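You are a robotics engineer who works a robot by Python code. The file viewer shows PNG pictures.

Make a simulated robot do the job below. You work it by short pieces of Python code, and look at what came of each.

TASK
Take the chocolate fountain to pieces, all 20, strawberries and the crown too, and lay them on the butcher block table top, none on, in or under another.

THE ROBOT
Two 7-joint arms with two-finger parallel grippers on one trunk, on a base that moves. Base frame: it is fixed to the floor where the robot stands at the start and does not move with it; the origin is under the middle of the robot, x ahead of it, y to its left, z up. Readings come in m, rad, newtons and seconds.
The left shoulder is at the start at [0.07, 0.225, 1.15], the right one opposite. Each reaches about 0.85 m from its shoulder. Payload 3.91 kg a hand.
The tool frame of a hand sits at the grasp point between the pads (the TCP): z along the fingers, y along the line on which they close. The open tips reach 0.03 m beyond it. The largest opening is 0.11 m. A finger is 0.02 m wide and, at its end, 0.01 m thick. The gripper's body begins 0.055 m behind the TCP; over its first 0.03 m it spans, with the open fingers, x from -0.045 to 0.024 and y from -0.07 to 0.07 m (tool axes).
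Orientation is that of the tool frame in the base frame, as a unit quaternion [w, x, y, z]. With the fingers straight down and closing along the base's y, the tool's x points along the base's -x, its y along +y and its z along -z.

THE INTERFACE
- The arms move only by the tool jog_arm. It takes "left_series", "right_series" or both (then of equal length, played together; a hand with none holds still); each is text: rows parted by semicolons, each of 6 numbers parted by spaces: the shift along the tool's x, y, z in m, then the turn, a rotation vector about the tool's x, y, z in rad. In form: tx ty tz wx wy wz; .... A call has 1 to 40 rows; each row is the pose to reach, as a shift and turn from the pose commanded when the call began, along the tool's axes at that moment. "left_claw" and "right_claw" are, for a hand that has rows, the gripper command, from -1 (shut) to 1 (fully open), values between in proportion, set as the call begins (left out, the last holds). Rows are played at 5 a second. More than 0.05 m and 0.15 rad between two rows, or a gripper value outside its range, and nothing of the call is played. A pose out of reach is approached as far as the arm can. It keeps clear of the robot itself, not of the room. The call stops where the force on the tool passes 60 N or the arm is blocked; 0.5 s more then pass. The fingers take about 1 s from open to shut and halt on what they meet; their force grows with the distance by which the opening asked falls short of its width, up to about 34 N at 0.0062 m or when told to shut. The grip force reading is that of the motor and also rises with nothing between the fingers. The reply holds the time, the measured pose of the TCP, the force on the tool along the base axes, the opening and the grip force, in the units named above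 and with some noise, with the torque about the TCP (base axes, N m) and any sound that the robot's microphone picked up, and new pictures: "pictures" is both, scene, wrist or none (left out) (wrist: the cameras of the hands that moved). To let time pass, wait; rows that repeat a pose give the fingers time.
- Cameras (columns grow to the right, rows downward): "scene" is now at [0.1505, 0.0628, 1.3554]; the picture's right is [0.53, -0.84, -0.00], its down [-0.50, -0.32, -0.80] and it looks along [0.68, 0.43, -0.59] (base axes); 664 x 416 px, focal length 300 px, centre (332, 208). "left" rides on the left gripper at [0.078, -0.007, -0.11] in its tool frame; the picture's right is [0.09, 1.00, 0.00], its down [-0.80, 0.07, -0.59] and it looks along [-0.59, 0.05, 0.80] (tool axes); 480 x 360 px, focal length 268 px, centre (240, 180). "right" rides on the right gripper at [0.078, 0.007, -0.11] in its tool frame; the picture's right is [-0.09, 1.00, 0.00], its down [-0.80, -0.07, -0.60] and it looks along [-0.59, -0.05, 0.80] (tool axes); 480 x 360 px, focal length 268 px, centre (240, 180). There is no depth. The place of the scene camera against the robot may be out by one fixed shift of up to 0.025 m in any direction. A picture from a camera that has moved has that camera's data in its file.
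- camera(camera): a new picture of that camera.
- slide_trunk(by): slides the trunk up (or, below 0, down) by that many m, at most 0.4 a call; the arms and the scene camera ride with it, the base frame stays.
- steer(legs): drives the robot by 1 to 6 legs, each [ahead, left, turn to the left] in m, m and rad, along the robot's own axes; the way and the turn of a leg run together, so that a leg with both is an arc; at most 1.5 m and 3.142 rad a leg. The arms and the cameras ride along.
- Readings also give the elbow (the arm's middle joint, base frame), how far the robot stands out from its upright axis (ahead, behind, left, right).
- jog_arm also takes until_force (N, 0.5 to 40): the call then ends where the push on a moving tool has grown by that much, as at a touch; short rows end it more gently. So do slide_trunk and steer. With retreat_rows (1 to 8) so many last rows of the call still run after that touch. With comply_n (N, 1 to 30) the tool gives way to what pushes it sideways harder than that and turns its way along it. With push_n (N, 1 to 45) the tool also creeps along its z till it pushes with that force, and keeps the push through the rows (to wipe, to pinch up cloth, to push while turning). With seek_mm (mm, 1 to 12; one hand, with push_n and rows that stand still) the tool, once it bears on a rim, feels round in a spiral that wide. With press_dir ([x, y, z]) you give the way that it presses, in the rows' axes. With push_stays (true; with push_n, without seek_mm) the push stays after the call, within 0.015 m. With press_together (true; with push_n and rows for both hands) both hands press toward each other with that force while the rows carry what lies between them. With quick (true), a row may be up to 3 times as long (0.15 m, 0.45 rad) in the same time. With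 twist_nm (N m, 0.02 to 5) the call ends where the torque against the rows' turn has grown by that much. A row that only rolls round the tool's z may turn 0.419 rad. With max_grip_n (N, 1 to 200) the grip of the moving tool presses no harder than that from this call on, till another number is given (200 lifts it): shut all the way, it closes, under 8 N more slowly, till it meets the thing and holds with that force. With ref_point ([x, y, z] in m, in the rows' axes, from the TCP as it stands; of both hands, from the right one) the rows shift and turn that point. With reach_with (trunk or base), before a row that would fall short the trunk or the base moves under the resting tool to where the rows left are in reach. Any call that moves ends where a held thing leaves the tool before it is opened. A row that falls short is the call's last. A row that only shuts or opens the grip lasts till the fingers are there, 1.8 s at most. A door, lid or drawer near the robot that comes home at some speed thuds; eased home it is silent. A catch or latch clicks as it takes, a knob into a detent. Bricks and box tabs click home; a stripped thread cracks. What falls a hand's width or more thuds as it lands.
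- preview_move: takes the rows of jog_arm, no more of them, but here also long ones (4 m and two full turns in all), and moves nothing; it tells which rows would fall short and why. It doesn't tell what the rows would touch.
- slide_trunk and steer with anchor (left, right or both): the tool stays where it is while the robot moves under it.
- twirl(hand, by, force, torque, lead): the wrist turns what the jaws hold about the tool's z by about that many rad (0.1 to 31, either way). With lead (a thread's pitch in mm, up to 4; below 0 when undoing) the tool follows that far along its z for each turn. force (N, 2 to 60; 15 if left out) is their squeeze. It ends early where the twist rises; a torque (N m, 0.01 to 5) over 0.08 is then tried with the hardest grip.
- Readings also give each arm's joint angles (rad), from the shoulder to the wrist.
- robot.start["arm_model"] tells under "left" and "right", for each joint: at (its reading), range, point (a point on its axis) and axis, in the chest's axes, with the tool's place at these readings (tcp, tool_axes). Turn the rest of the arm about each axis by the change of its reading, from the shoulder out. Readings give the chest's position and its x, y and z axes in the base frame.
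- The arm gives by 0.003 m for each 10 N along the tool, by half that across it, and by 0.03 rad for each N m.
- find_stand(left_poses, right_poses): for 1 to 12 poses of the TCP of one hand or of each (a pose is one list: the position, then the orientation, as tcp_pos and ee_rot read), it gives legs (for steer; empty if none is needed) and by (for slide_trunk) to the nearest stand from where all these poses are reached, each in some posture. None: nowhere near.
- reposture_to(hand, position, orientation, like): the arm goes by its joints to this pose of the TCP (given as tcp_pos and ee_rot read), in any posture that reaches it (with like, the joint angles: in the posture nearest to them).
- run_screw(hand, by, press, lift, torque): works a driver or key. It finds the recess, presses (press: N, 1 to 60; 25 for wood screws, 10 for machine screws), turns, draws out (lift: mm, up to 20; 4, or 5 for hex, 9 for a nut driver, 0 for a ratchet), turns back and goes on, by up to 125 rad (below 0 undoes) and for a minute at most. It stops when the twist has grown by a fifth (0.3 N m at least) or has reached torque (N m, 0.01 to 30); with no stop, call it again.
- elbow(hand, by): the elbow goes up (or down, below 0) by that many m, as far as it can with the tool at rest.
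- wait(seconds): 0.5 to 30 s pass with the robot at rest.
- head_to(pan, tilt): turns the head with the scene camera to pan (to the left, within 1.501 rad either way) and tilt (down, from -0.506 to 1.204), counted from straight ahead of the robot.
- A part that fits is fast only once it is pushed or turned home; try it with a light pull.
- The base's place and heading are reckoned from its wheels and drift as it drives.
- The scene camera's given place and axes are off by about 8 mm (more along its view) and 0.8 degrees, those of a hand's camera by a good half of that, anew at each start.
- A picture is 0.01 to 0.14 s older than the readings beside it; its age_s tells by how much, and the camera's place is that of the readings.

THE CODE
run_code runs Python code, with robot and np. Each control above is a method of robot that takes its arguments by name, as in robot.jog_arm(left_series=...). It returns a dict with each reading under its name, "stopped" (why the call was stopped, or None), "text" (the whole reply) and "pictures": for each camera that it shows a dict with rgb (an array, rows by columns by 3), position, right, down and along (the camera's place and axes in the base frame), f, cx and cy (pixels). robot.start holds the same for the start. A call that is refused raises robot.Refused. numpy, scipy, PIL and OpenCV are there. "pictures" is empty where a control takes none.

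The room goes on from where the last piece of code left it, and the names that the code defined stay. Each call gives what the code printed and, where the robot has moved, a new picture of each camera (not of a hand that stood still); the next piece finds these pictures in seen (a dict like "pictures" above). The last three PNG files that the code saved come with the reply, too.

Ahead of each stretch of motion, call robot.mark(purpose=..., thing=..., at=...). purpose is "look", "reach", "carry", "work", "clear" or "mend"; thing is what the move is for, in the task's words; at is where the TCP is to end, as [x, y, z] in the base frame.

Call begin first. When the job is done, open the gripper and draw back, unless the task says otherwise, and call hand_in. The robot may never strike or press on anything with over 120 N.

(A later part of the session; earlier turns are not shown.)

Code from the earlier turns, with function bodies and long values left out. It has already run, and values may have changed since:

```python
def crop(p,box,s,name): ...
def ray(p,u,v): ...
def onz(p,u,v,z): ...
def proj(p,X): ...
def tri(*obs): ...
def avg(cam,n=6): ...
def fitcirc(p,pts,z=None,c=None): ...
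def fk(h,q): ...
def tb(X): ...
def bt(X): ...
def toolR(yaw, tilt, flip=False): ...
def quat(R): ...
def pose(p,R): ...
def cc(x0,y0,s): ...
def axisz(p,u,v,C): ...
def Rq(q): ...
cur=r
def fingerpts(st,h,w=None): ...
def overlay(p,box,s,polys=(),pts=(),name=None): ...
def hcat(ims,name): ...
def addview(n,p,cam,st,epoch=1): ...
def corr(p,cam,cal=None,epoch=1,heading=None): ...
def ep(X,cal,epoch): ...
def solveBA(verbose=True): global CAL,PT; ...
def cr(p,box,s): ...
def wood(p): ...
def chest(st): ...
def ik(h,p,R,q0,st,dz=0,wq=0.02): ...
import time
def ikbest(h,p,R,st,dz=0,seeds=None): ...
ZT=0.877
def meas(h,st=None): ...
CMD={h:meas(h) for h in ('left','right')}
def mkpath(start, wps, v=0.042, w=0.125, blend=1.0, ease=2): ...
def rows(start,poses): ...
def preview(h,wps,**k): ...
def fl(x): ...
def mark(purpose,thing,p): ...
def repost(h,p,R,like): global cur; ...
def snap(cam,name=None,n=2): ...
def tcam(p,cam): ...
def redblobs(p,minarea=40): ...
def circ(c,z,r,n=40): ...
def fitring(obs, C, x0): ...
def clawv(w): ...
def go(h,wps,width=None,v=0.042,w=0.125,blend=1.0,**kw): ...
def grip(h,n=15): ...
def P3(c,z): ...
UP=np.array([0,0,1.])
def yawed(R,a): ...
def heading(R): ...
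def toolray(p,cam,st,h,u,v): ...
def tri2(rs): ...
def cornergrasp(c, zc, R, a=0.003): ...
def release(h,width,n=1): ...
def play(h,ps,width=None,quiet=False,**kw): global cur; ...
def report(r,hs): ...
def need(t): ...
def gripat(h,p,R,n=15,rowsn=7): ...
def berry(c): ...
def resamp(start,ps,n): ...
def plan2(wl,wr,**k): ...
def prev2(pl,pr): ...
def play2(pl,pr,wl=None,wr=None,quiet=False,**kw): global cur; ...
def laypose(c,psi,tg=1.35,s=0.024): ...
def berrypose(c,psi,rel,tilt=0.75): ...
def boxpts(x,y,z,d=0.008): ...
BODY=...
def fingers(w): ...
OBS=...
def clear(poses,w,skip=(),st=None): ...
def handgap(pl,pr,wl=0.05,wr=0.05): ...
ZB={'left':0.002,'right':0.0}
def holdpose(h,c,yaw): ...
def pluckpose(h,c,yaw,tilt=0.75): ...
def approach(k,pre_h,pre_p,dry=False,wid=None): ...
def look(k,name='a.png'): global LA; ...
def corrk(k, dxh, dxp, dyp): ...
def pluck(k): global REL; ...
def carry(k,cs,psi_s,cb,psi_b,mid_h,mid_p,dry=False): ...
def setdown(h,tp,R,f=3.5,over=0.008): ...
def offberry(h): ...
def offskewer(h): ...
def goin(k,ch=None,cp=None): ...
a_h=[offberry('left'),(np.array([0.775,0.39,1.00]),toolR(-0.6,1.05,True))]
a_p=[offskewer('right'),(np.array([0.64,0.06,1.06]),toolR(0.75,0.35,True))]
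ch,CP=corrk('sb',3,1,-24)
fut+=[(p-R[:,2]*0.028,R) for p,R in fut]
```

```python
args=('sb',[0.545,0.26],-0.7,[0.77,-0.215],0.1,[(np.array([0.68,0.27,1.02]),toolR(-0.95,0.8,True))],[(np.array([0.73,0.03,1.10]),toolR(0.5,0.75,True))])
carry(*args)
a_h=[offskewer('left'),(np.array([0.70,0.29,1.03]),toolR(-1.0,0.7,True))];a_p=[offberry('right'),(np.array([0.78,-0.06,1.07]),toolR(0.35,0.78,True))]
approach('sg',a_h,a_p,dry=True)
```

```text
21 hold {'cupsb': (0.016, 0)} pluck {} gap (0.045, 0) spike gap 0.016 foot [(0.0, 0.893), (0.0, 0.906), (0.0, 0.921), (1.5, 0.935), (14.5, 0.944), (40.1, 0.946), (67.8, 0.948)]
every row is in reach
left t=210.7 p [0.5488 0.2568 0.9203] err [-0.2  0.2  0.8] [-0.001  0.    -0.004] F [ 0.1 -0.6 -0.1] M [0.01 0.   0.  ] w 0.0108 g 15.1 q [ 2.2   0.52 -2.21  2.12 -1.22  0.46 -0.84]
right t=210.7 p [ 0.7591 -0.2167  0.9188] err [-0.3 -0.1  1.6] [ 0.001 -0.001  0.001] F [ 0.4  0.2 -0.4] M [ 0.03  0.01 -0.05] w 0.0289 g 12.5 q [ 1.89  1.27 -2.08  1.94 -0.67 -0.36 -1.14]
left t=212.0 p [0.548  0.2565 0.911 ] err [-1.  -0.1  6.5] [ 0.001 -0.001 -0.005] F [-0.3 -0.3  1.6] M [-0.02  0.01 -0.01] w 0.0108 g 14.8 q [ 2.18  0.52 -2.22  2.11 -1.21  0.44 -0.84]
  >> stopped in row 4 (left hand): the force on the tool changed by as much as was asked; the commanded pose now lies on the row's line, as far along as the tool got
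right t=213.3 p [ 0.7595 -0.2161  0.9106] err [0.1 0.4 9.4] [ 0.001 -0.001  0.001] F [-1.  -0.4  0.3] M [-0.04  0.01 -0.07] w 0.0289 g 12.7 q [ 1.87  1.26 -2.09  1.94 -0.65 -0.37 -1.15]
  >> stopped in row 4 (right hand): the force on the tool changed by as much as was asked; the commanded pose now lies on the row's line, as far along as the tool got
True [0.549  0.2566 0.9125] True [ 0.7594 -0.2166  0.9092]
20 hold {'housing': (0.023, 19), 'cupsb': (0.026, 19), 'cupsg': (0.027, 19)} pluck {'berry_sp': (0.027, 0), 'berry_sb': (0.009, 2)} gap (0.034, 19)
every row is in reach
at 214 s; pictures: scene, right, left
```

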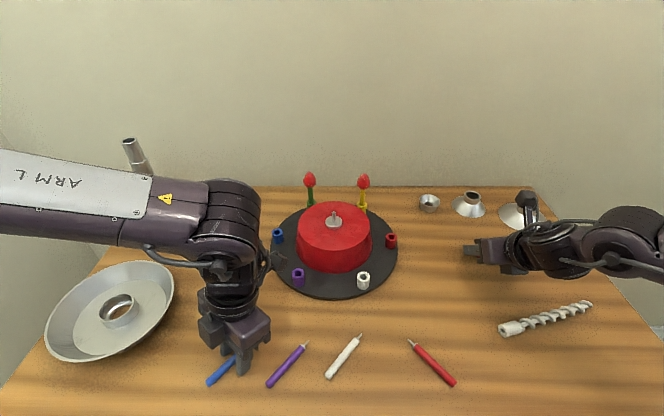

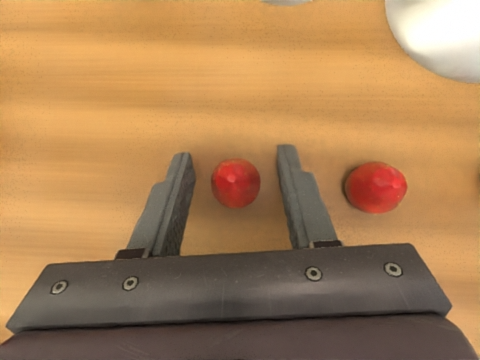

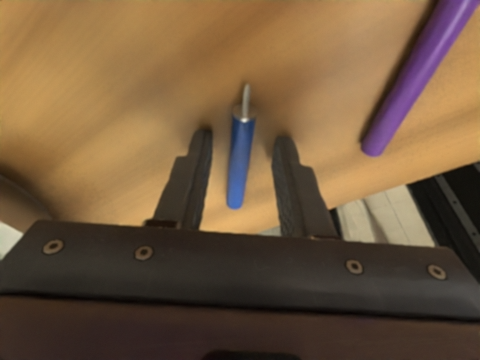

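```python
approach('sg',a_h,a_p)
```

```text
20 hold {'housing': (0.023, 19), 'cupsb': (0.026, 19), 'cupsg': (0.027, 19)} pluck {'berry_sp': (0.027, 0), 'berry_sb': (0.009, 2)} gap (0.034, 19)
every row is in reach
left t=219.2 p [0.8903 0.2044 0.9568] err [ 0.7 -0.7  0.3] [-0.004 -0.002  0.   ] F [-0.4 -0.   0. ] M [ 0.02 -0.01  0.  ] w 0.0336 g 0.0 q [ 1.42  0.6  -1.82  0.92  0.12  0.94 -1.7 ]
right t=219.2 p [0.8724 0.1351 1.0251] err [-0.3  0.2  0.8] [-0.005 -0.001 -0.004] F [0.1 0.8 0. ] M [-0.01 -0.03 -0.04] w 0.05 g 0.1 q [ 1.87  0.29 -1.85  1.31 -0.74 -0.06 -1.07]
at 219 s; pictures: scene, right, left, a.png
```

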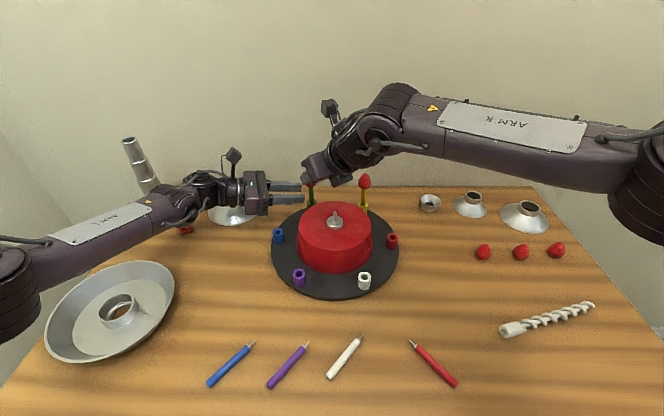

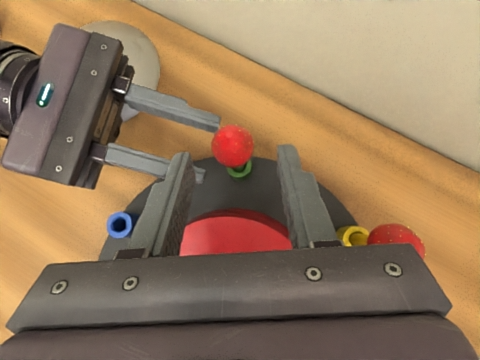

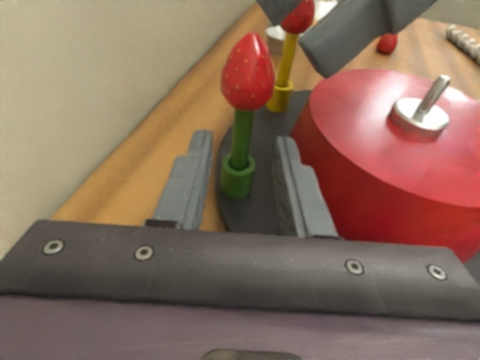

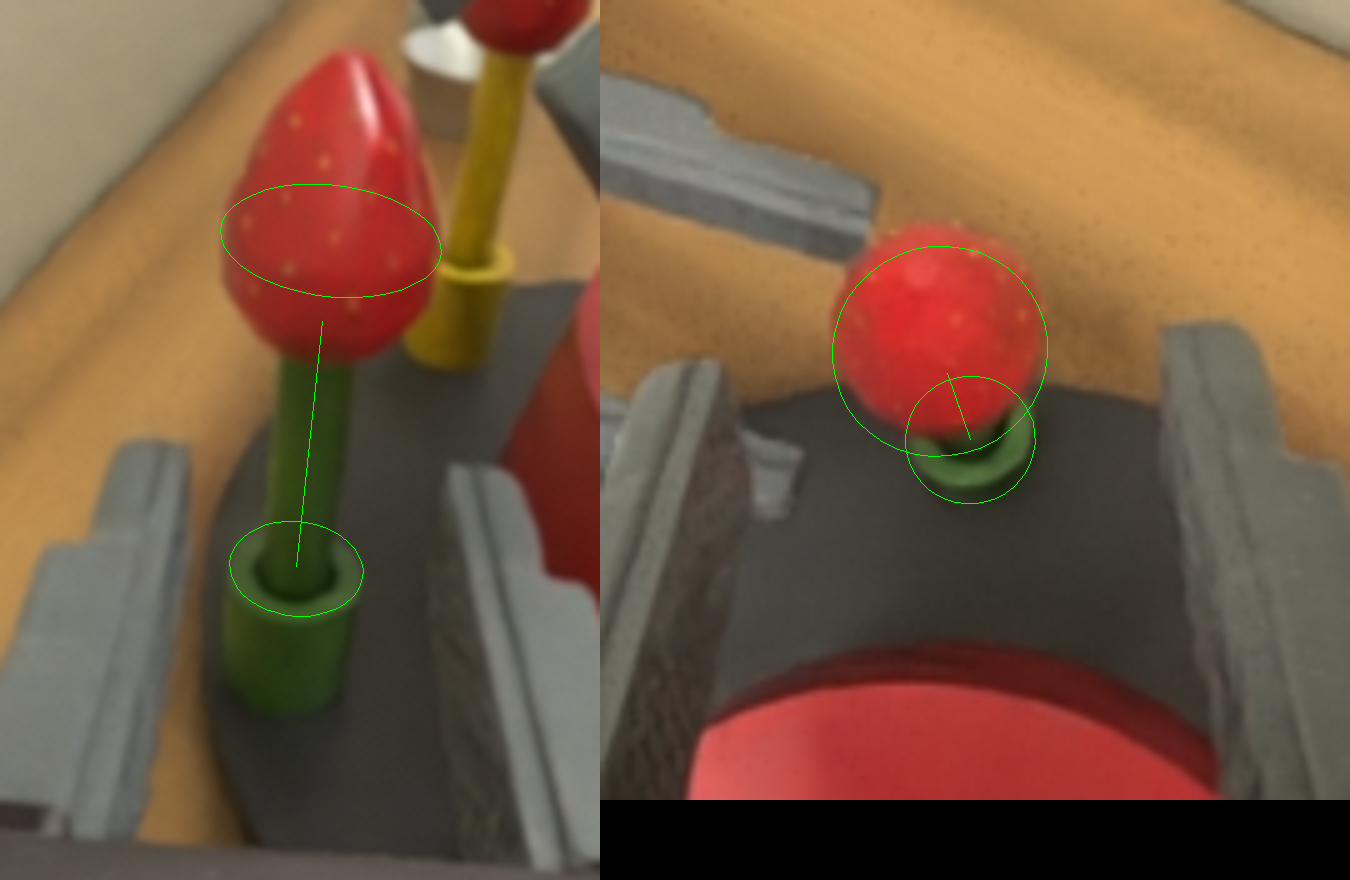

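```python
ch,CP=corrk('sg',-1,-2,-18)
goin('sg',ch,CP)
pluck('sg')
args=('sg',[0.545,0.35],-0.7,[0.77,-0.135],0.2,[(np.array([0.78,0.29,1.04]),toolR(-1.1,1.0,True))],[(np.array([0.80,0.0,1.10]),toolR(0.4,0.8,True))])
carry(*args,dry=True)
```

```text
hold [0.9033 0.1563] pluck [0.9053 0.1573]
left t=220.8 p [0.8967 0.1796 0.9482] err [-0.2  0.3 -0.2] [-0.     0.002 -0.006] F [-0.6 -0.1 -0.2] M [-0.02 -0.02  0.01] w 0.0357 g 0.1 q [ 1.4   0.52 -1.82  0.88  0.11  0.92 -1.7 ]
right t=220.8 p [0.8961 0.1514 0.9991] err [ 0.6  0.7 -0.8] [0.001 0.    0.003] F [ 0.4  0.1 -0.6] M [-0.03  0.03  0.02] w 0.0517 g 0.0 q [ 1.8   0.2  -1.87  1.16 -0.68 -0.03 -1.12]
left t=223.0 p [0.8973 0.1794 0.947 ] err [ 0.5 -0.2 -1.2] [-0.002 -0.001  0.008] F [3.2 0.1 0.2] M [-0.03  0.07  0.09] w 0.0108 g 14.8 q [ 1.4   0.53 -1.82  0.88  0.12  0.91 -1.7 ]
right t=223.0 p [0.8963 0.1509 0.9992] err [ 0.2 -0.4  0.1] [-0.     0.004 -0.   ] F [-1.3 -0.3  0.3] M [-0.   -0.01  0.02] w 0.0287 g 12.7 q [ 1.8   0.2  -1.87  1.16 -0.68 -0.02 -1.12]
right t=224.8 p [0.8954 0.1499 1.0271] err [-0.9 -1.  -0.1] [ 0.    -0.001  0.001] F [-0.1  0.   0.4] M [-0.04  0.01  0.02] w 0.0287 g 12.8 q [ 1.84  0.2  -1.85  1.14 -0.73  0.01 -1.11]
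  >> heard: pop
22 hold {'plate': (0.029, 0), 'housing': (0.026, 0), 'cupsb': (0.019, 0), 'cupsg': (0.016, 0)} pluck {} gap (0.04, 1) spike gap 0.014 foot [(0.0, 0.893), (0.0, 0.906), (0.0, 0.921), (2.6, 0.936), (24.4, 0.947), (65.3, 0.955), (109.0, 0.963)]
every row is in reach
at 225 s; pictures: scene, right, left, a.png
```

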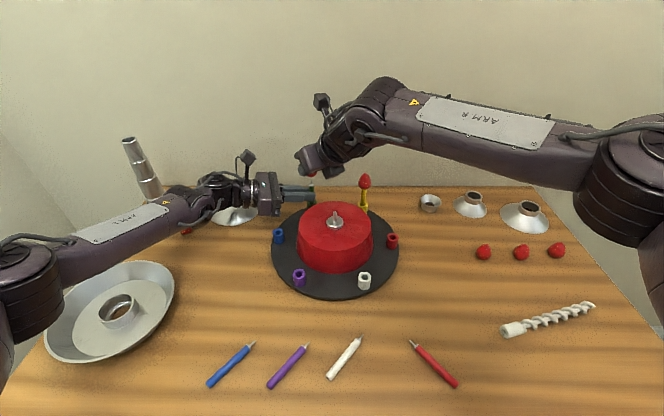

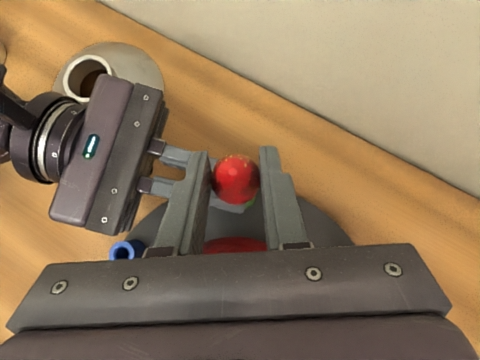

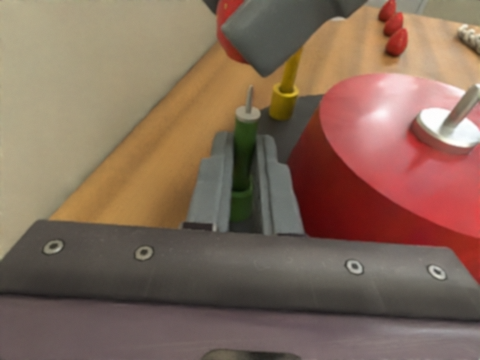

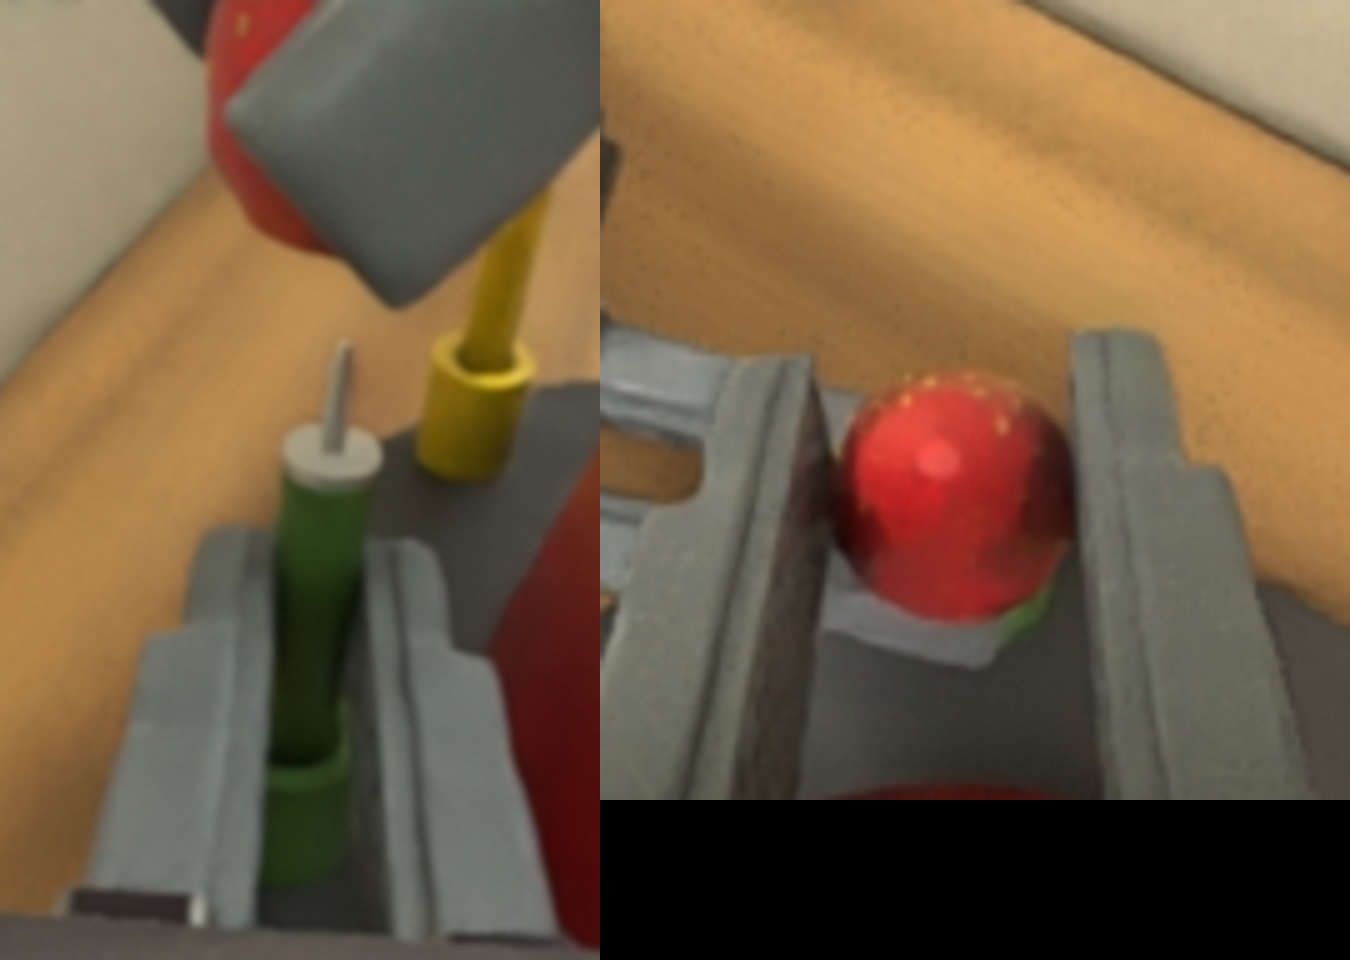

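```python
carry(*args)
a_h=[offberry('right'),(np.array([0.80,-0.11,1.02]),toolR(0.7,1.05,True))];a_p=[offskewer('left'),(np.array([0.68,0.22,1.07]),toolR(-0.65,0.4,True))]
approach('sy',a_h,a_p,dry=True)
```

```text
22 hold {'plate': (0.029, 0), 'housing': (0.026, 0), 'cupsb': (0.019, 0), 'cupsg': (0.016, 0)} pluck {} gap (0.04, 1) spike gap 0.014 foot [(0.0, 0.893), (0.0, 0.906), (0.0, 0.921), (2.6, 0.936), (24.4, 0.947), (65.3, 0.955), (109.0, 0.963)]
every row is in reach
left t=227.8 p [0.7096 0.3104 1.0199] err [160.6 -36.2 100.4] [-0.675 -0.538 -0.244] F [ 0.3  0.6 -0.7] M [-0.01 -0.02 -0.01] w 0.0108 g 15.3 q [ 2.22  1.14 -2.11  1.89 -0.88  0.43 -1.62]
right t=227.8 p [ 0.7898 -0.0358  1.0687] err [ 30.7 101.4 152.5] [ 0.004 -0.005  0.142] F [0.2 0.2 0.5] M [-0.   -0.01  0.  ] w 0.0168 g 0.1 q [ 2.05  0.84 -1.84  1.88 -0.95 -0.19 -0.87]
  >> heard: thud
  >> stopped in row 14 (right hand): the held thing left the tool; the commanded pose is now the measured one
Traceback (most recent call last):
  File "code57", line 22, in carry
    mark('carry',NAME[k]+' skewer',ts);a=setdown(h,ts,Rs_,f=2.5)
                                         ~~~~~~~^^^^^^^^^^^^^^^^
  File "code59", line 3, in setdown
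    def setdown(h,tp,R,f=3.5,over=0.008): return _sd(h,tp,R,f=max(f,3.3),over=over)
                                                 ~~~^^^^^^^^^^^^^^^^^^^^^^^^^^^^^^^
  File "code23", line 21, in setdown
    r=go(h,[(tp-UP*over,R,0.004)],blend=0,until_force=f)
  File "code18", line 17, in go
    assert len(ps)<=40,len(ps)
           ^^^^^^^^^^^
AssertionError: 51
at 228 s; pictures: scene, right, left
```

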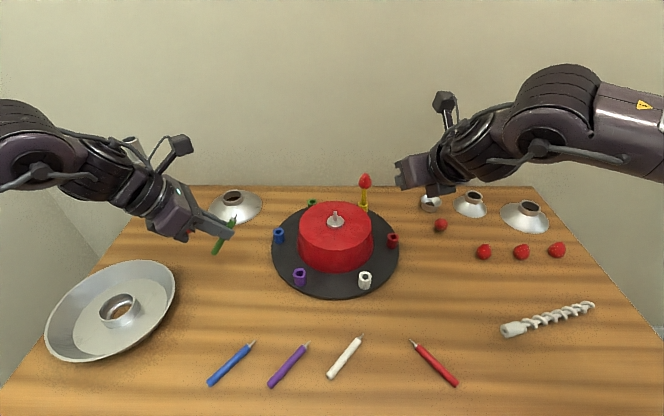

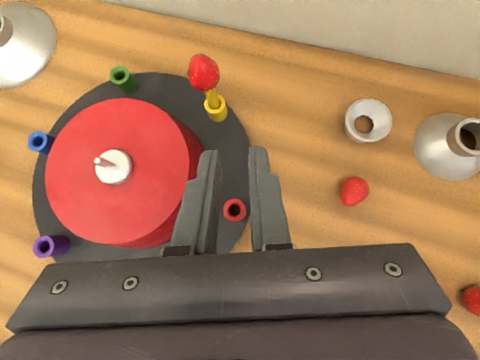

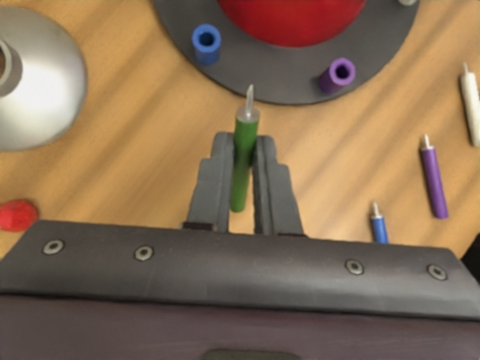

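```python
Ra_=snap('right',None,1);time.sleep(2);Rb2=snap('right',None,3);Sx=snap('scene',None,3)
print(redblobs(Ra_));print(redblobs(Rb2));print(redblobs(Sx))
hcat([cr(Rb2,(320,85,410,225),7),cr(Sx,(400,180,580,275),6)],'a.png')
rb=tcam(Rb2,'right');sx=tcam(Sx,'scene')
print(tri((rb,354,191.5),(sx,440.5,226)))
print('crown',onz(rb,368.5,120,ZT+0.028))
```

```text
[([201.6, 72.3], [32, 38, 921]), ([120.3, 173.6], [155, 150, 16649]), ([363.2, 174.5], [29, 25, 556]), ([234.9, 209.0], [16, 22, 195]), ([471.7, 299.3], [20, 31, 461])]
[([201.6, 72.3], [32, 38, 922]), ([121.3, 173.6], [157, 150, 16911]), ([363.1, 174.5], [29, 25, 555]), ([234.9, 209.1], [16, 22, 199]), ([471.5, 299.2], [20, 31, 473])]
[([364.6, 181.6], [12, 15, 132]), ([333.9, 233.6], [73, 66, 3617]), ([442.7, 218.2], [11, 12, 96]), ([557.3, 248.7], [16, 14, 163]), ([484.1, 250.7], [15, 14, 154]), ([522.0, 250.8], [15, 14, 161]), ([437.0, 365.3], [43, 42, 339])]
(array([ 0.8453, -0.1469,  0.8937]), [0.0009170271587059923, 0.0009170271587059691])
crown [ 0.9273 -0.1419  0.905 ]
at 228 s; pictures: a.png
```

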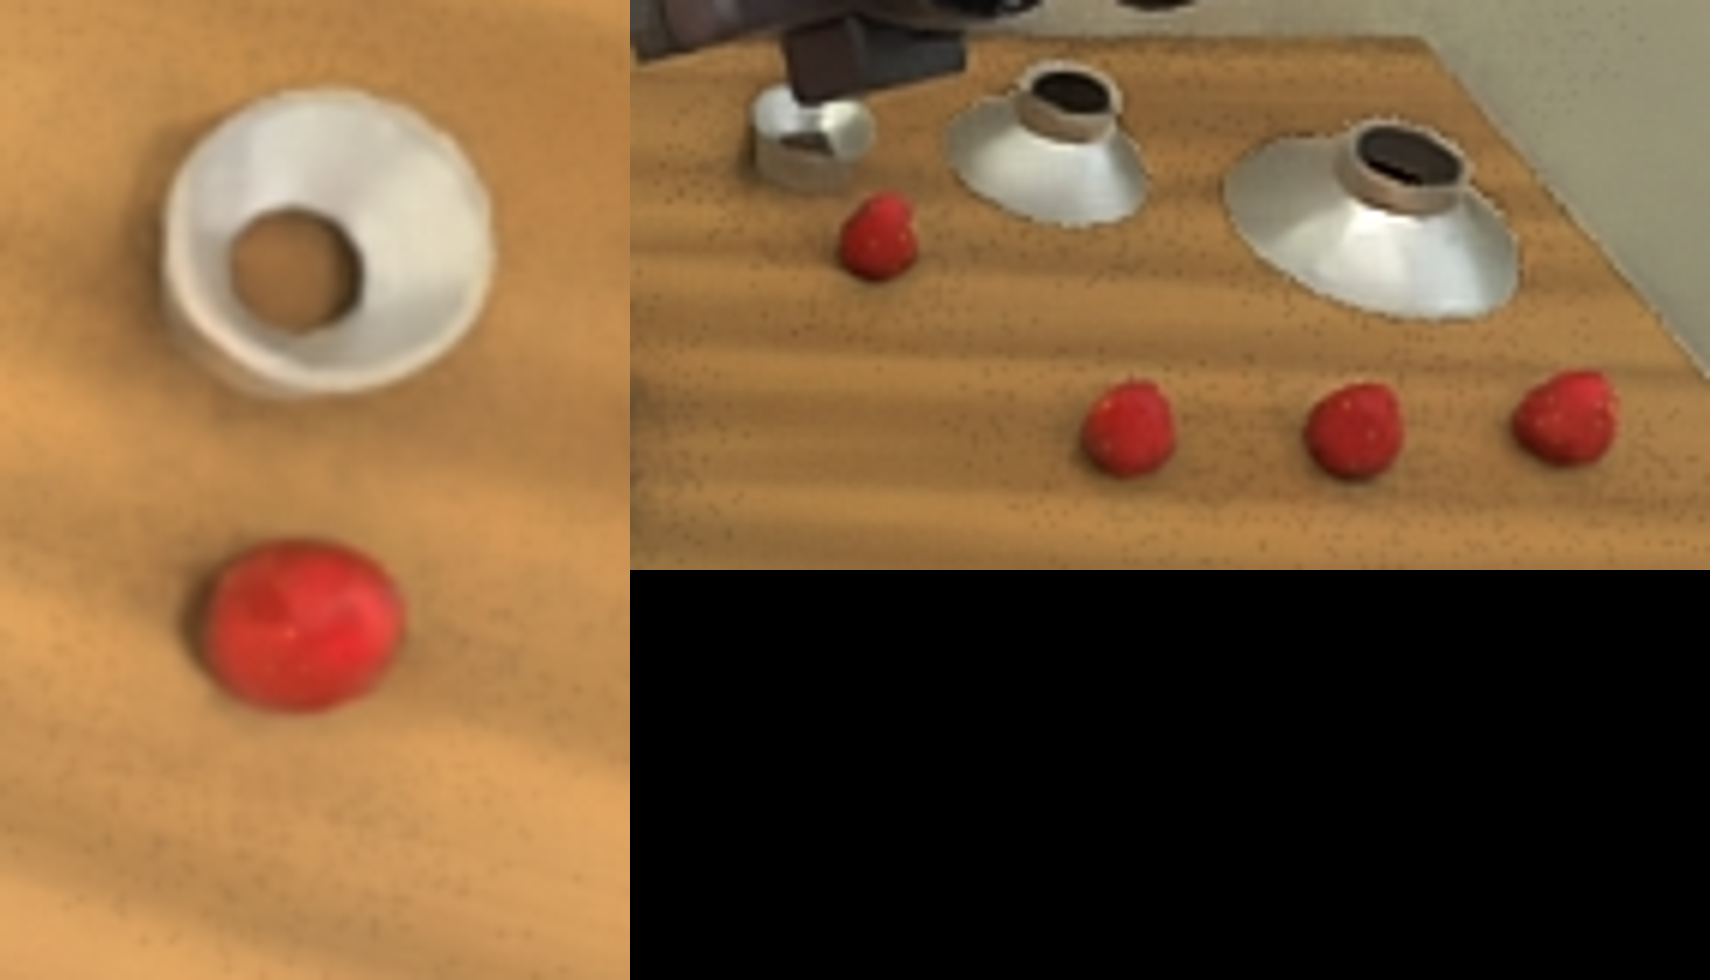

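```python
X,e=tri((rb,363.1,174.5),(sx,442.9,219.6));print(X,e)
cf=onz(rb,363.1,174.5,ZT+0.016)[:2];print(cf)
Rf=toolR(-0.05,0.75,True);gf=cornergrasp(cf,ZT+0.0035,Rf,0.0)
print(clear([(gf,Rf)],0.05))
ts,Rs_=laypose([0.545,0.35],-0.7);ts=ts+UP*0.002
pl,pr=plan2([(ts+UP*0.06,Rs_),(ts+UP*0.007,Rs_,0.03)],[(gf-Rf[:,2]*0.085+UP*0.02,Rf),(gf-Rf[:,2]*0.035+UP*0.003,Rf,0.03)])
print(clear(pl,0.012),clear(pr,0.052));t=prev2(pl,pr);need(t)
mark('mend','fallen strawberry',gf)
r=play2(pl,pr,wr=0.052);assert r['stopped'] is None
mark('carry','green skewer',ts)
assert setdown('left',ts,Rs_)
mark('clear','green skewer',ts+UP*0.06)
release('left',0.034)
Rz=tcam(snap('right',None,2),'right')
print(redblobs(Rz),proj(Rz,P3(cf,ZT+0.014)))
overlay(Rz,(165,60,315,240),5,[circ(cf,ZT+0.013,0.015),circ(cf,ZT+0.037,0.002)],name='a.png')
```

```text
[ 0.8665 -0.1551  0.8945] [0.0019821893614674927, 0.0019821893614673843]
[ 0.8672 -0.1535]
{'crown': (0.021, 0), 'berry_sb': (0.018, 0)}
{} {}
left t=231.6 p [0.5504 0.3454 0.9207] err [ 1.4 -1.2  2.2] [ 0.004 -0.    -0.003] F [-0.4 -0.1  0.6] M [ 0.03 -0.01 -0.01] w 0.0108 g 15.4 q [ 2.31  0.76 -2.37  2.15 -1.29  0.4  -1.09]
right t=231.6 p [ 0.8318 -0.1491  0.9381] err [0.8 2.6 1. ] [-0.002  0.     0.004] F [-0.3 -0.2  0.1] M [ 0.   -0.04  0.  ] w 0.0525 g 0.1 q [ 1.84  0.87 -1.99  1.7  -0.83 -0.42 -0.79]
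left t=233.0 p [0.5479 0.3457 0.9119] err [-1.2 -0.9  8.4] [ 0.004 -0.    -0.003] F [ 0.2  0.1 -0.4] M [-0.02 -0.   -0.01] w 0.0108 g 15.6 q [ 2.28  0.76 -2.38  2.15 -1.28  0.37 -1.09]
  >> stopped in row 5 (left hand): the force on the tool changed by as much as was asked; the commanded pose now lies on the row's line, as far along as the tool got
[([238.1, 147.9], [42, 41, 1325]), ([466.6, 273.4], [32, 48, 1186]), ([20.4, 290.2], [27, 35, 421])] [238.4439 149.3446]
at 234 s; pictures: scene, right, left, a.png
```

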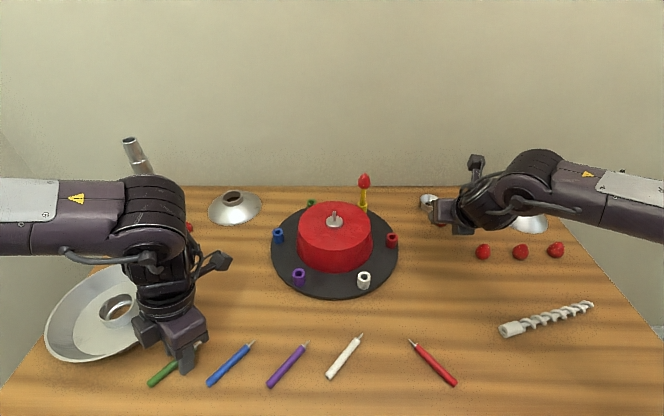

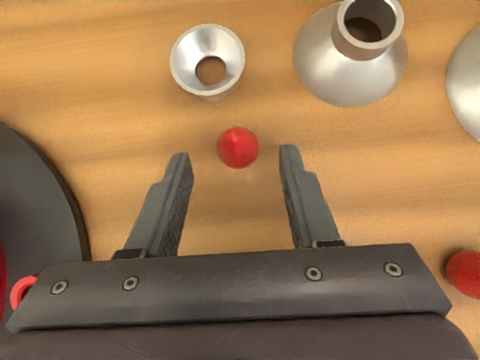

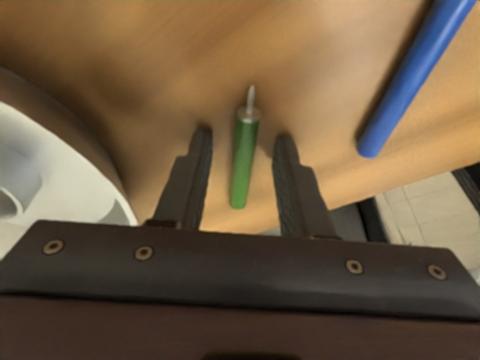

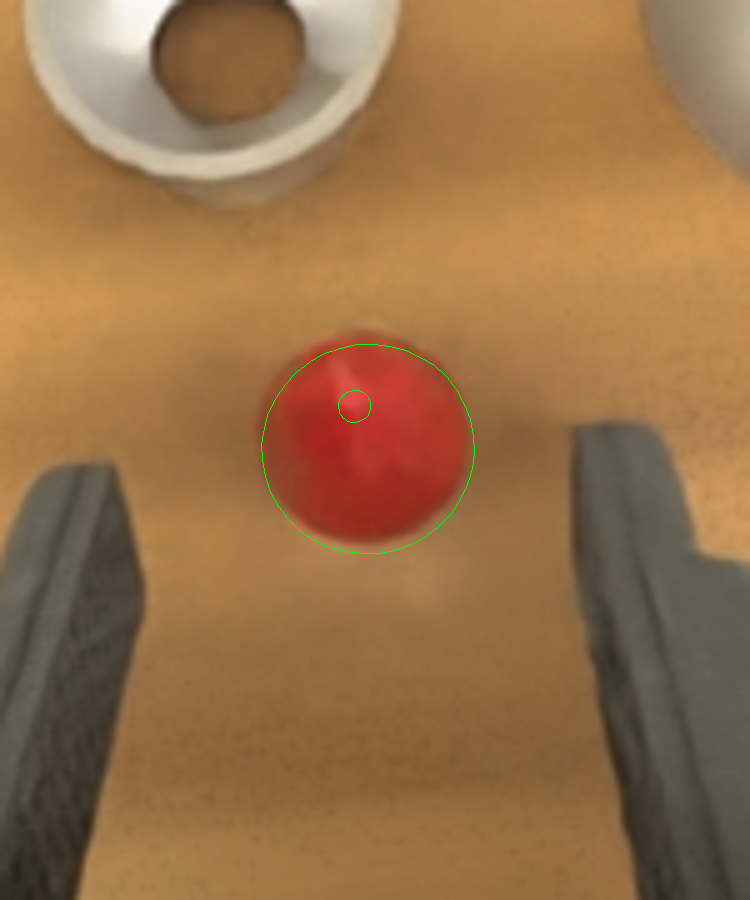

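```python
cf=onz(Rz,238.1,147.9,ZT+0.015)[:2];gf=cornergrasp(cf,ZT+0.0035,Rf,0.0015)
mark('mend','fallen strawberry',gf)
r=go('right',[(gf,Rf,0.014)],until_force=6)
r=grip('right',10);assert 0.025<r['right_width']<0.032
p,R=CMD['right'];REL=R.T@(P3(cf,ZT)-p)
Rg_=snap('right',None,1);cr(Rg_,(165,80,315,240),5).save('a.png')
tb_,Rb_=berrypose([0.77,-0.135],0.05,REL)
wps=[(p+UP*0.03,R,0.02),(tb_+UP*0.03,Rb_),(tb_+UP*0.007,Rb_,0.02)]
need(preview('right',wps))
mark('mend','fallen strawberry',tb_)
r=go('right',wps);assert r['stopped'] is None
assert setdown('right',tb_,Rb_)
mark('clear','strawberry',tb_+UP*0.04)
release('right',0.05)
OBS['berry_sg']=(np.array([0.77,-0.135]),.015,.916)
a_h=[offberry('right'),(np.array([0.80,-0.11,1.02]),toolR(0.7,1.05,True))];a_p=[offskewer('left'),(np.array([0.68,0.22,1.07]),toolR(-0.65,0.4,True))]
approach('sy',a_h,a_p,dry=True)
```

```text
right t=235.9 p [ 0.8572 -0.1536  0.9084] err [ 0.1 -0.7 -0.1] [-0.003  0.002  0.006] F [-2.  -0.5  3.1] M [ 0.03 -0.    0.03] w 0.0522 g 0.1 q [ 1.76  0.81 -2.    1.57 -0.74 -0.4  -0.85]
right t=238.2 p [ 0.8572 -0.153   0.9083] err [ 0.   0.5 -0.1] [ 0.003  0.    -0.008] F [0.6 0.6 2.9] M [-0.01 -0.02  0.05] w 0.0287 g 9.9 q [ 1.76  0.81 -2.    1.57 -0.74 -0.4  -0.84]
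right t=240.6 p [ 0.7602 -0.137   0.9147] err [ 1.1 -1.3 -0.6] [-0.001 -0.003  0.006] F [-0.3  0.7  0.6] M [-0.01 -0.    0.01] w 0.027 g 10.0 q [ 1.83  1.05 -2.02  1.98 -0.77 -0.52 -0.86]
right t=241.5 p [ 0.7603 -0.1373  0.9142] err [ 1.3 -1.6 13.9] [-0.001 -0.003  0.006] F [ 0.2 -0.2  0.4] M [ 0.03 -0.01  0.02] w 0.027 g 10.0 q [ 1.82  1.05 -2.02  1.98 -0.77 -0.52 -0.86]
  >> stopped in row 2 (right hand): the force on the tool changed by as much as was asked; the commanded pose now lies on the row's line, as far along as the tool got
18 hold {'housing': (0.021, 17), 'berry_sb': (0.027, 1), 'berry_sg': (0.009, 1)} pluck {} gap (0.038, 17)
every row is in reach
at 242 s; pictures: scene, right, a.png
```

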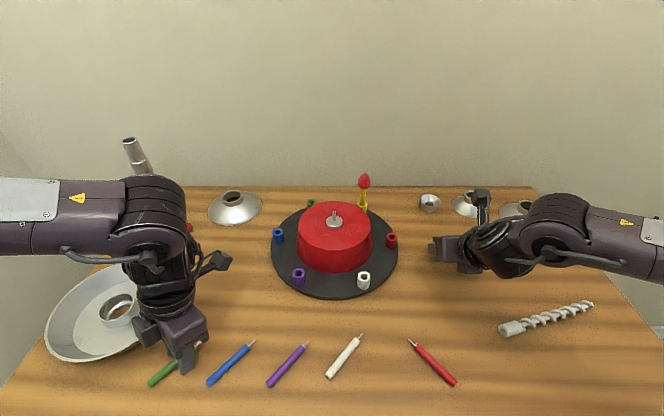

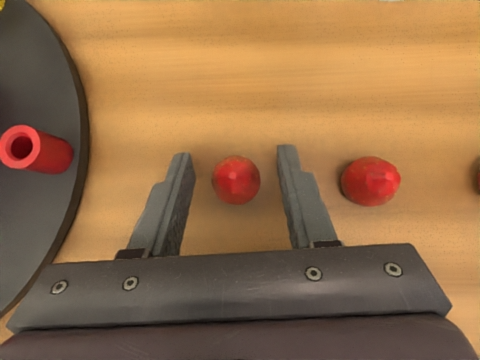

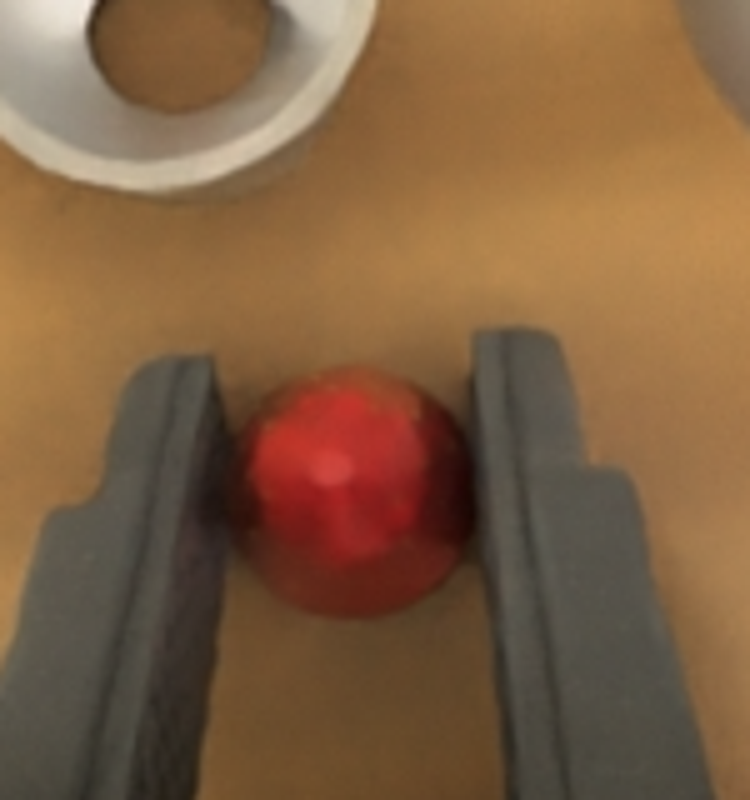

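```python
def holdpose(h,c,yaw):
    R=toolR(yaw,1.35,True);return P3(c,0.939+ZB[h])-R[:,2]*0.0245,R
def pluckpose(h,c,yaw,tilt=0.75):
    R=toolR(yaw,tilt,True);return cornergrasp(c,0.9655+ZB[h],R,0.002),R
H_=holdpose('right',PT['sy'][:2],1.3);P_=pluckpose('left',PT['sy'][:2],-0.6,0.8)
print(clear([H_],0.036,['sy']),clear([P_],0.052,['sy']),handgap([H_],[P_],0.036,0.052),handgap([H_],[P_],0.011,0.029))
approach('sy',a_h,a_p)
```

```text
{'plate': (0.027, 0), 'housing': (0.014, 0), 'cupsr': (0.015, 0), 'cupsy': (0.011, 0)} {} (0.013, 0) (0.012, 0)
18 hold {'housing': (0.021, 17), 'cupsy': (0.028, 17), 'berry_sb': (0.027, 1), 'berry_sg': (0.009, 1)} pluck {} gap (0.033, 17)
every row is in reach
left t=247.0 p [0.8675 0.0537 1.0206] err [ 0.7 -0.9  1.3] [-0.001 -0.002 -0.002] F [-0.6  0.5  0.6] M [-0.03 -0.01  0.01] w 0.0338 g 0.1 q [ 1.98  0.25 -2.04  1.35 -0.6   0.01 -0.93]
right t=247.0 p [ 0.8833 -0.0173  0.9496] err [-0.3 -1.6 -2.9] [-0.001  0.003 -0.004] F [ 0.1 -0.6  0. ] M [ 0.01 -0.02  0.  ] w 0.0499 g 0.1 q [ 1.41  0.64 -1.82  0.98  0.1   0.92 -1.73]
at 247 s; pictures: scene, right, left, a.png
```

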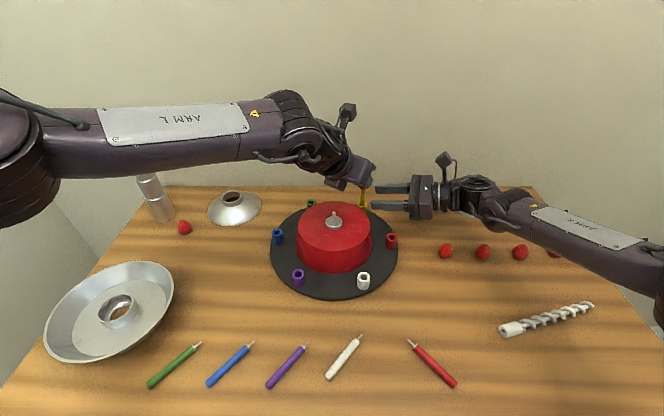

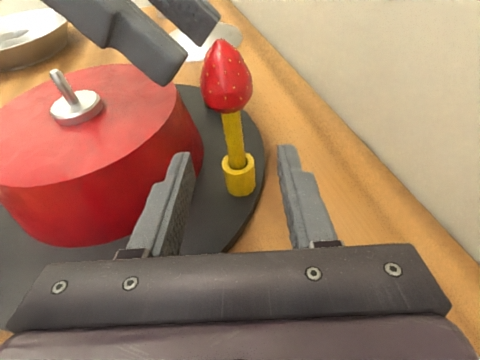

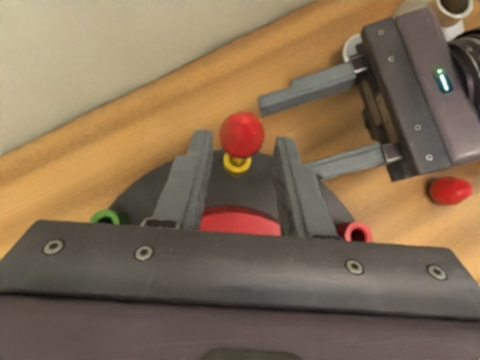

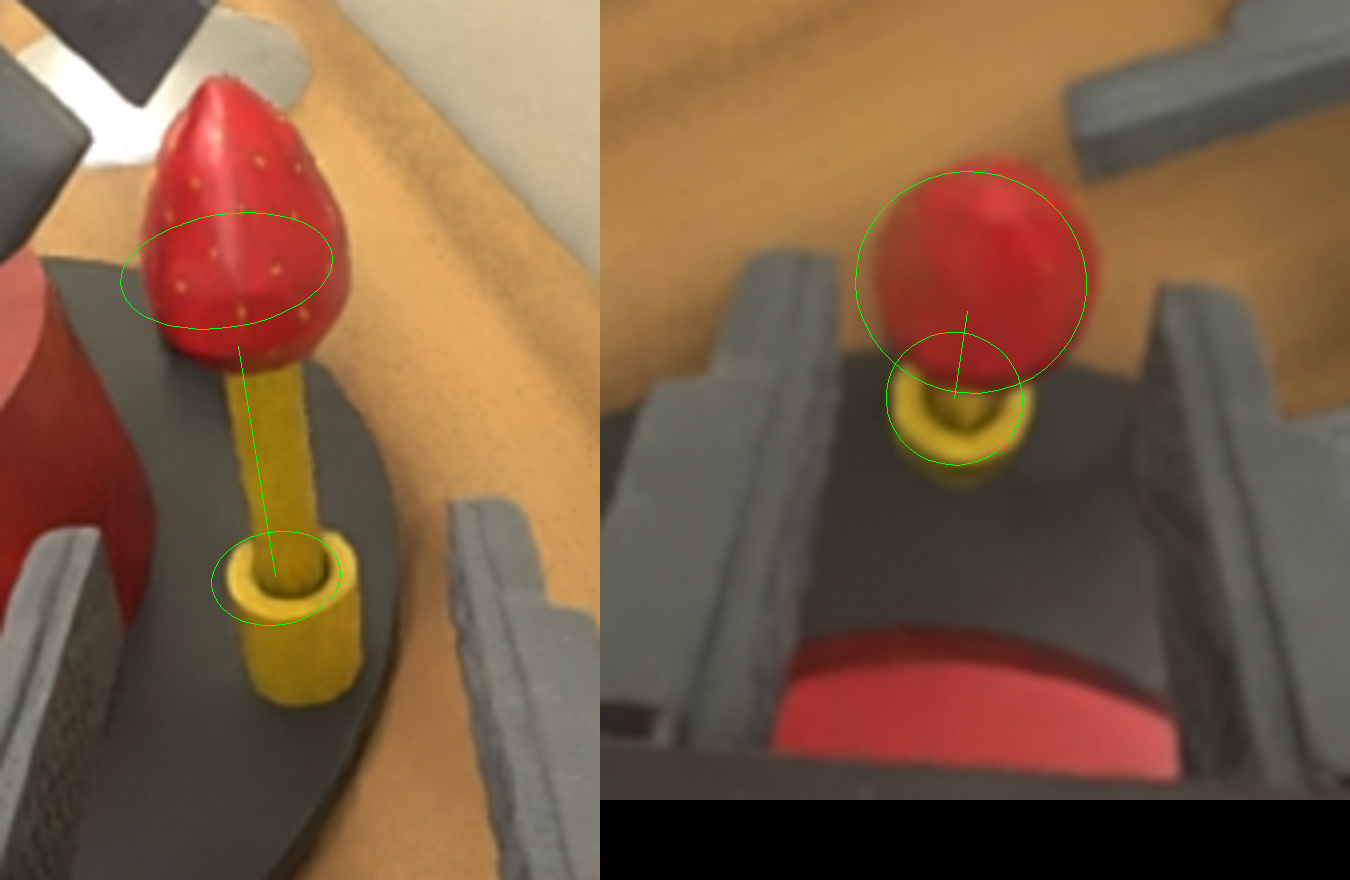

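```python
ch,CP=corrk('sy',19,13,-11)
goin('sy',ch,CP)
pluck('sy')
```

```text
hold [0.9001 0.0319] pluck [0.8977 0.0315]
left t=249.7 p [0.8882 0.039  0.9926] err [ 0.2  0.8 -2.3] [ 0.002 -0.002 -0.001] F [0.7 1.  0.2] M [-0.02 -0.01 -0.01] w 0.0518 g 0.0 q [ 1.9   0.16 -2.06  1.21 -0.56  0.03 -0.96]
right t=249.7 p [0.8934 0.0098 0.9461] err [-0.3  1.   1.7] [-0.003  0.005  0.002] F [-0.3 -0.7  1.2] M [-0.03 -0.02 -0.03] w 0.038 g 0.1 q [ 1.4   0.56 -1.81  0.91  0.1   0.9  -1.73]
left t=251.8 p [0.8879 0.0391 0.9926] err [-0.3  0.1  0. ] [0.002 0.004 0.   ] F [ 0.   1.  -0.6] M [ 0.05 -0.09  0.03] w 0.0273 g 12.4 q [ 1.9   0.16 -2.06  1.2  -0.57  0.04 -0.96]
right t=251.8 p [0.8924 0.0106 0.9464] err [-1.   0.8  0.3] [0.007 0.001 0.008] F [-3.2 -0.2  0.6] M [-0.    0.23  0.09] w 0.0109 g 16.9 q [ 1.39  0.55 -1.81  0.9   0.1   0.92 -1.72]
left t=253.5 p [0.8866 0.0391 1.024 ] err [-1.3 -0.1  3.4] [-0.004  0.    -0.001] F [0.1 0.5 0. ] M [-0.    0.02 -0.01] w 0.0271 g 13.5 q [ 1.94  0.16 -2.04  1.2  -0.61  0.07 -0.95]
  >> heard: pop
at 253 s; pictures: scene, right, left, a.png
```

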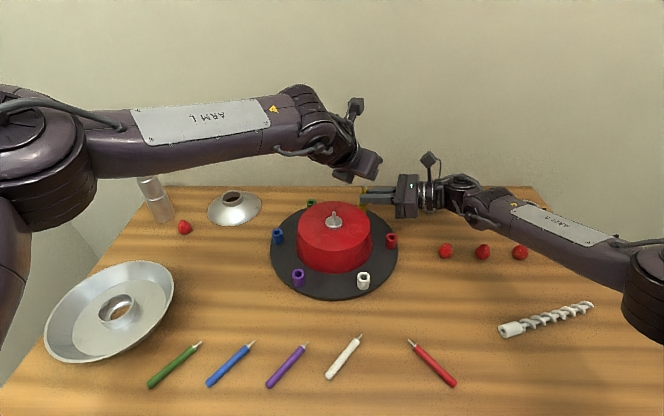

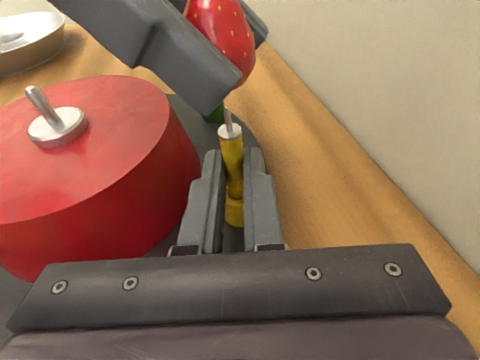

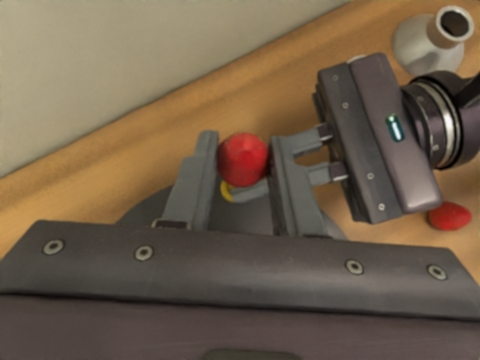

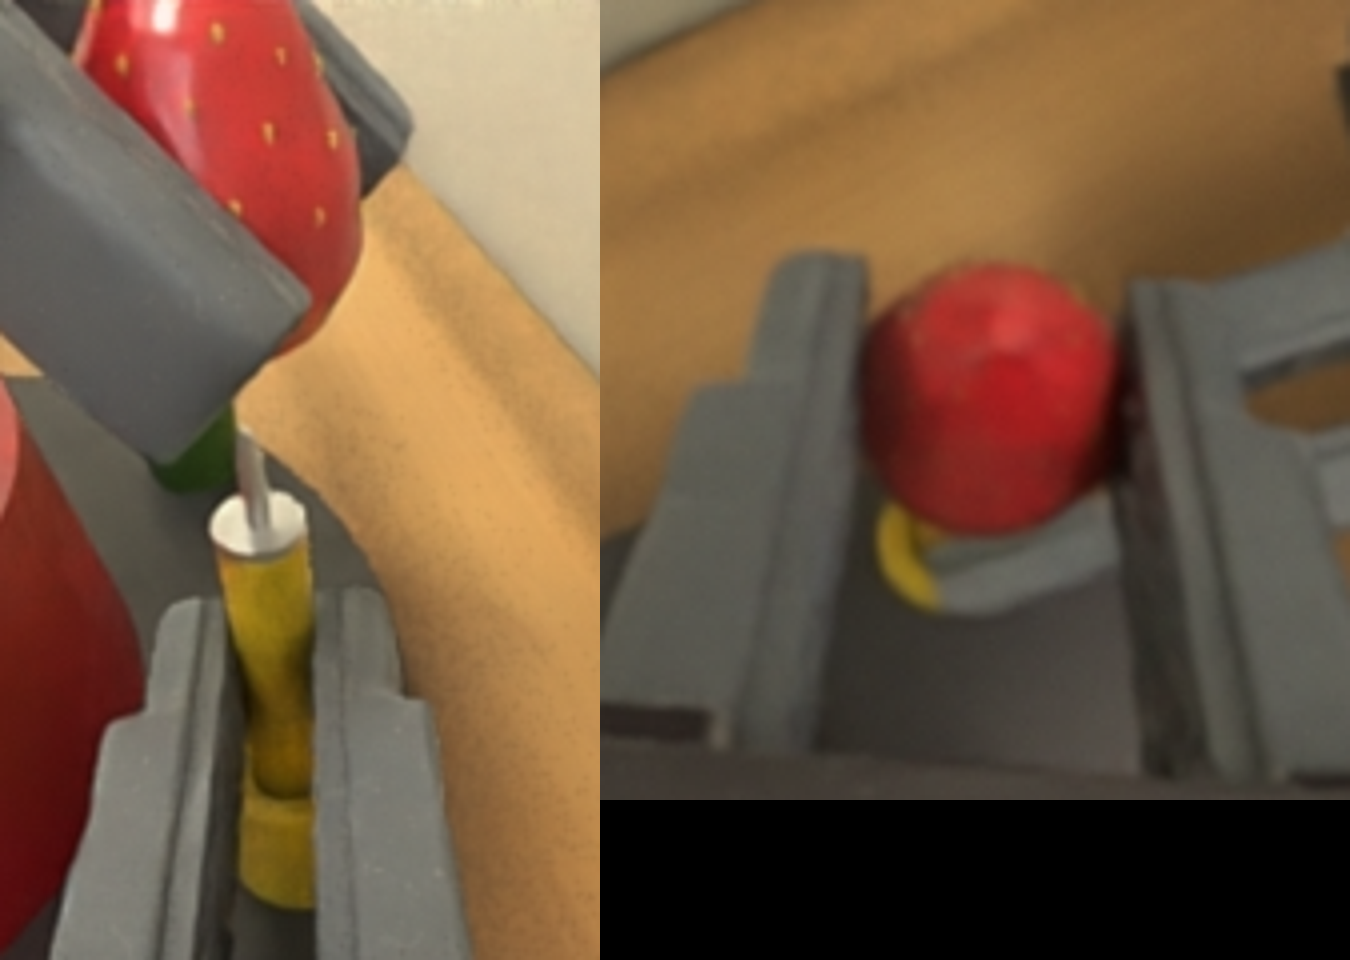

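```python
k='sy';h='right';o='left';OBS.pop(k,None)
ts,Rs_=laypose([0.545,-0.125],0.7);ts=ts+UP*0.001
Rb_=toolR(-0.3,0.8,True);tb_=cornergrasp([0.785,0.31],ZT+0.003,Rb_,0.002)
print(clear([(tb_,Rb_)],0.05))
ph,Rh=CMD[h];pp,Rp_=CMD[o];dp=np.array([np.cos(-0.6),np.sin(-0.6),0])
wr=[(ph+UP*0.055,Rh,0.016),(np.array([0.78,-0.09,1.04]),toolR(1.1,1.0,True)),(ts+UP*0.06,Rs_),(ts+UP*0.007,Rs_,0.03)]
wl=[(pp+UP*0.05-dp*0.035,Rp_,0.02),(np.array([0.80,0.25,1.04]),toolR(-0.4,0.8,True)),(tb_+UP*0.06,Rb_),(tb_+UP*0.008,Rb_,0.03)]
pl,pr=plan2(wl,wr)
tip=Rh.T@(P3(PT[k],0.983)-ph);PTS=np.vstack([BODY,fingers(0.029),REL[None]])
gaps=[round(float(np.linalg.norm(PTS@b[1].T+b[0]-(a[0]+a[1]@tip),axis=1).min()),3) for a,b in zip(pr,pl)];print(gaps[:8])
print(len(pl),clear(pl,0.029),clear(pr,0.012),handgap(pl,pr,0.03,0.03));print(prev2(pl,pr))
```

```text
{'plate': (0.028, 0)}
[0.017, 0.011, 0.012, 0.015, 0.008, 0.038, 0.088, 0.129]
21 {} {'housing': (0.027, 0), 'cupsr': (0.022, 0), 'cupsy': (0.016, 0)} (0.019, 3)
every row is in reach
at 253 s; pictures: scene
```

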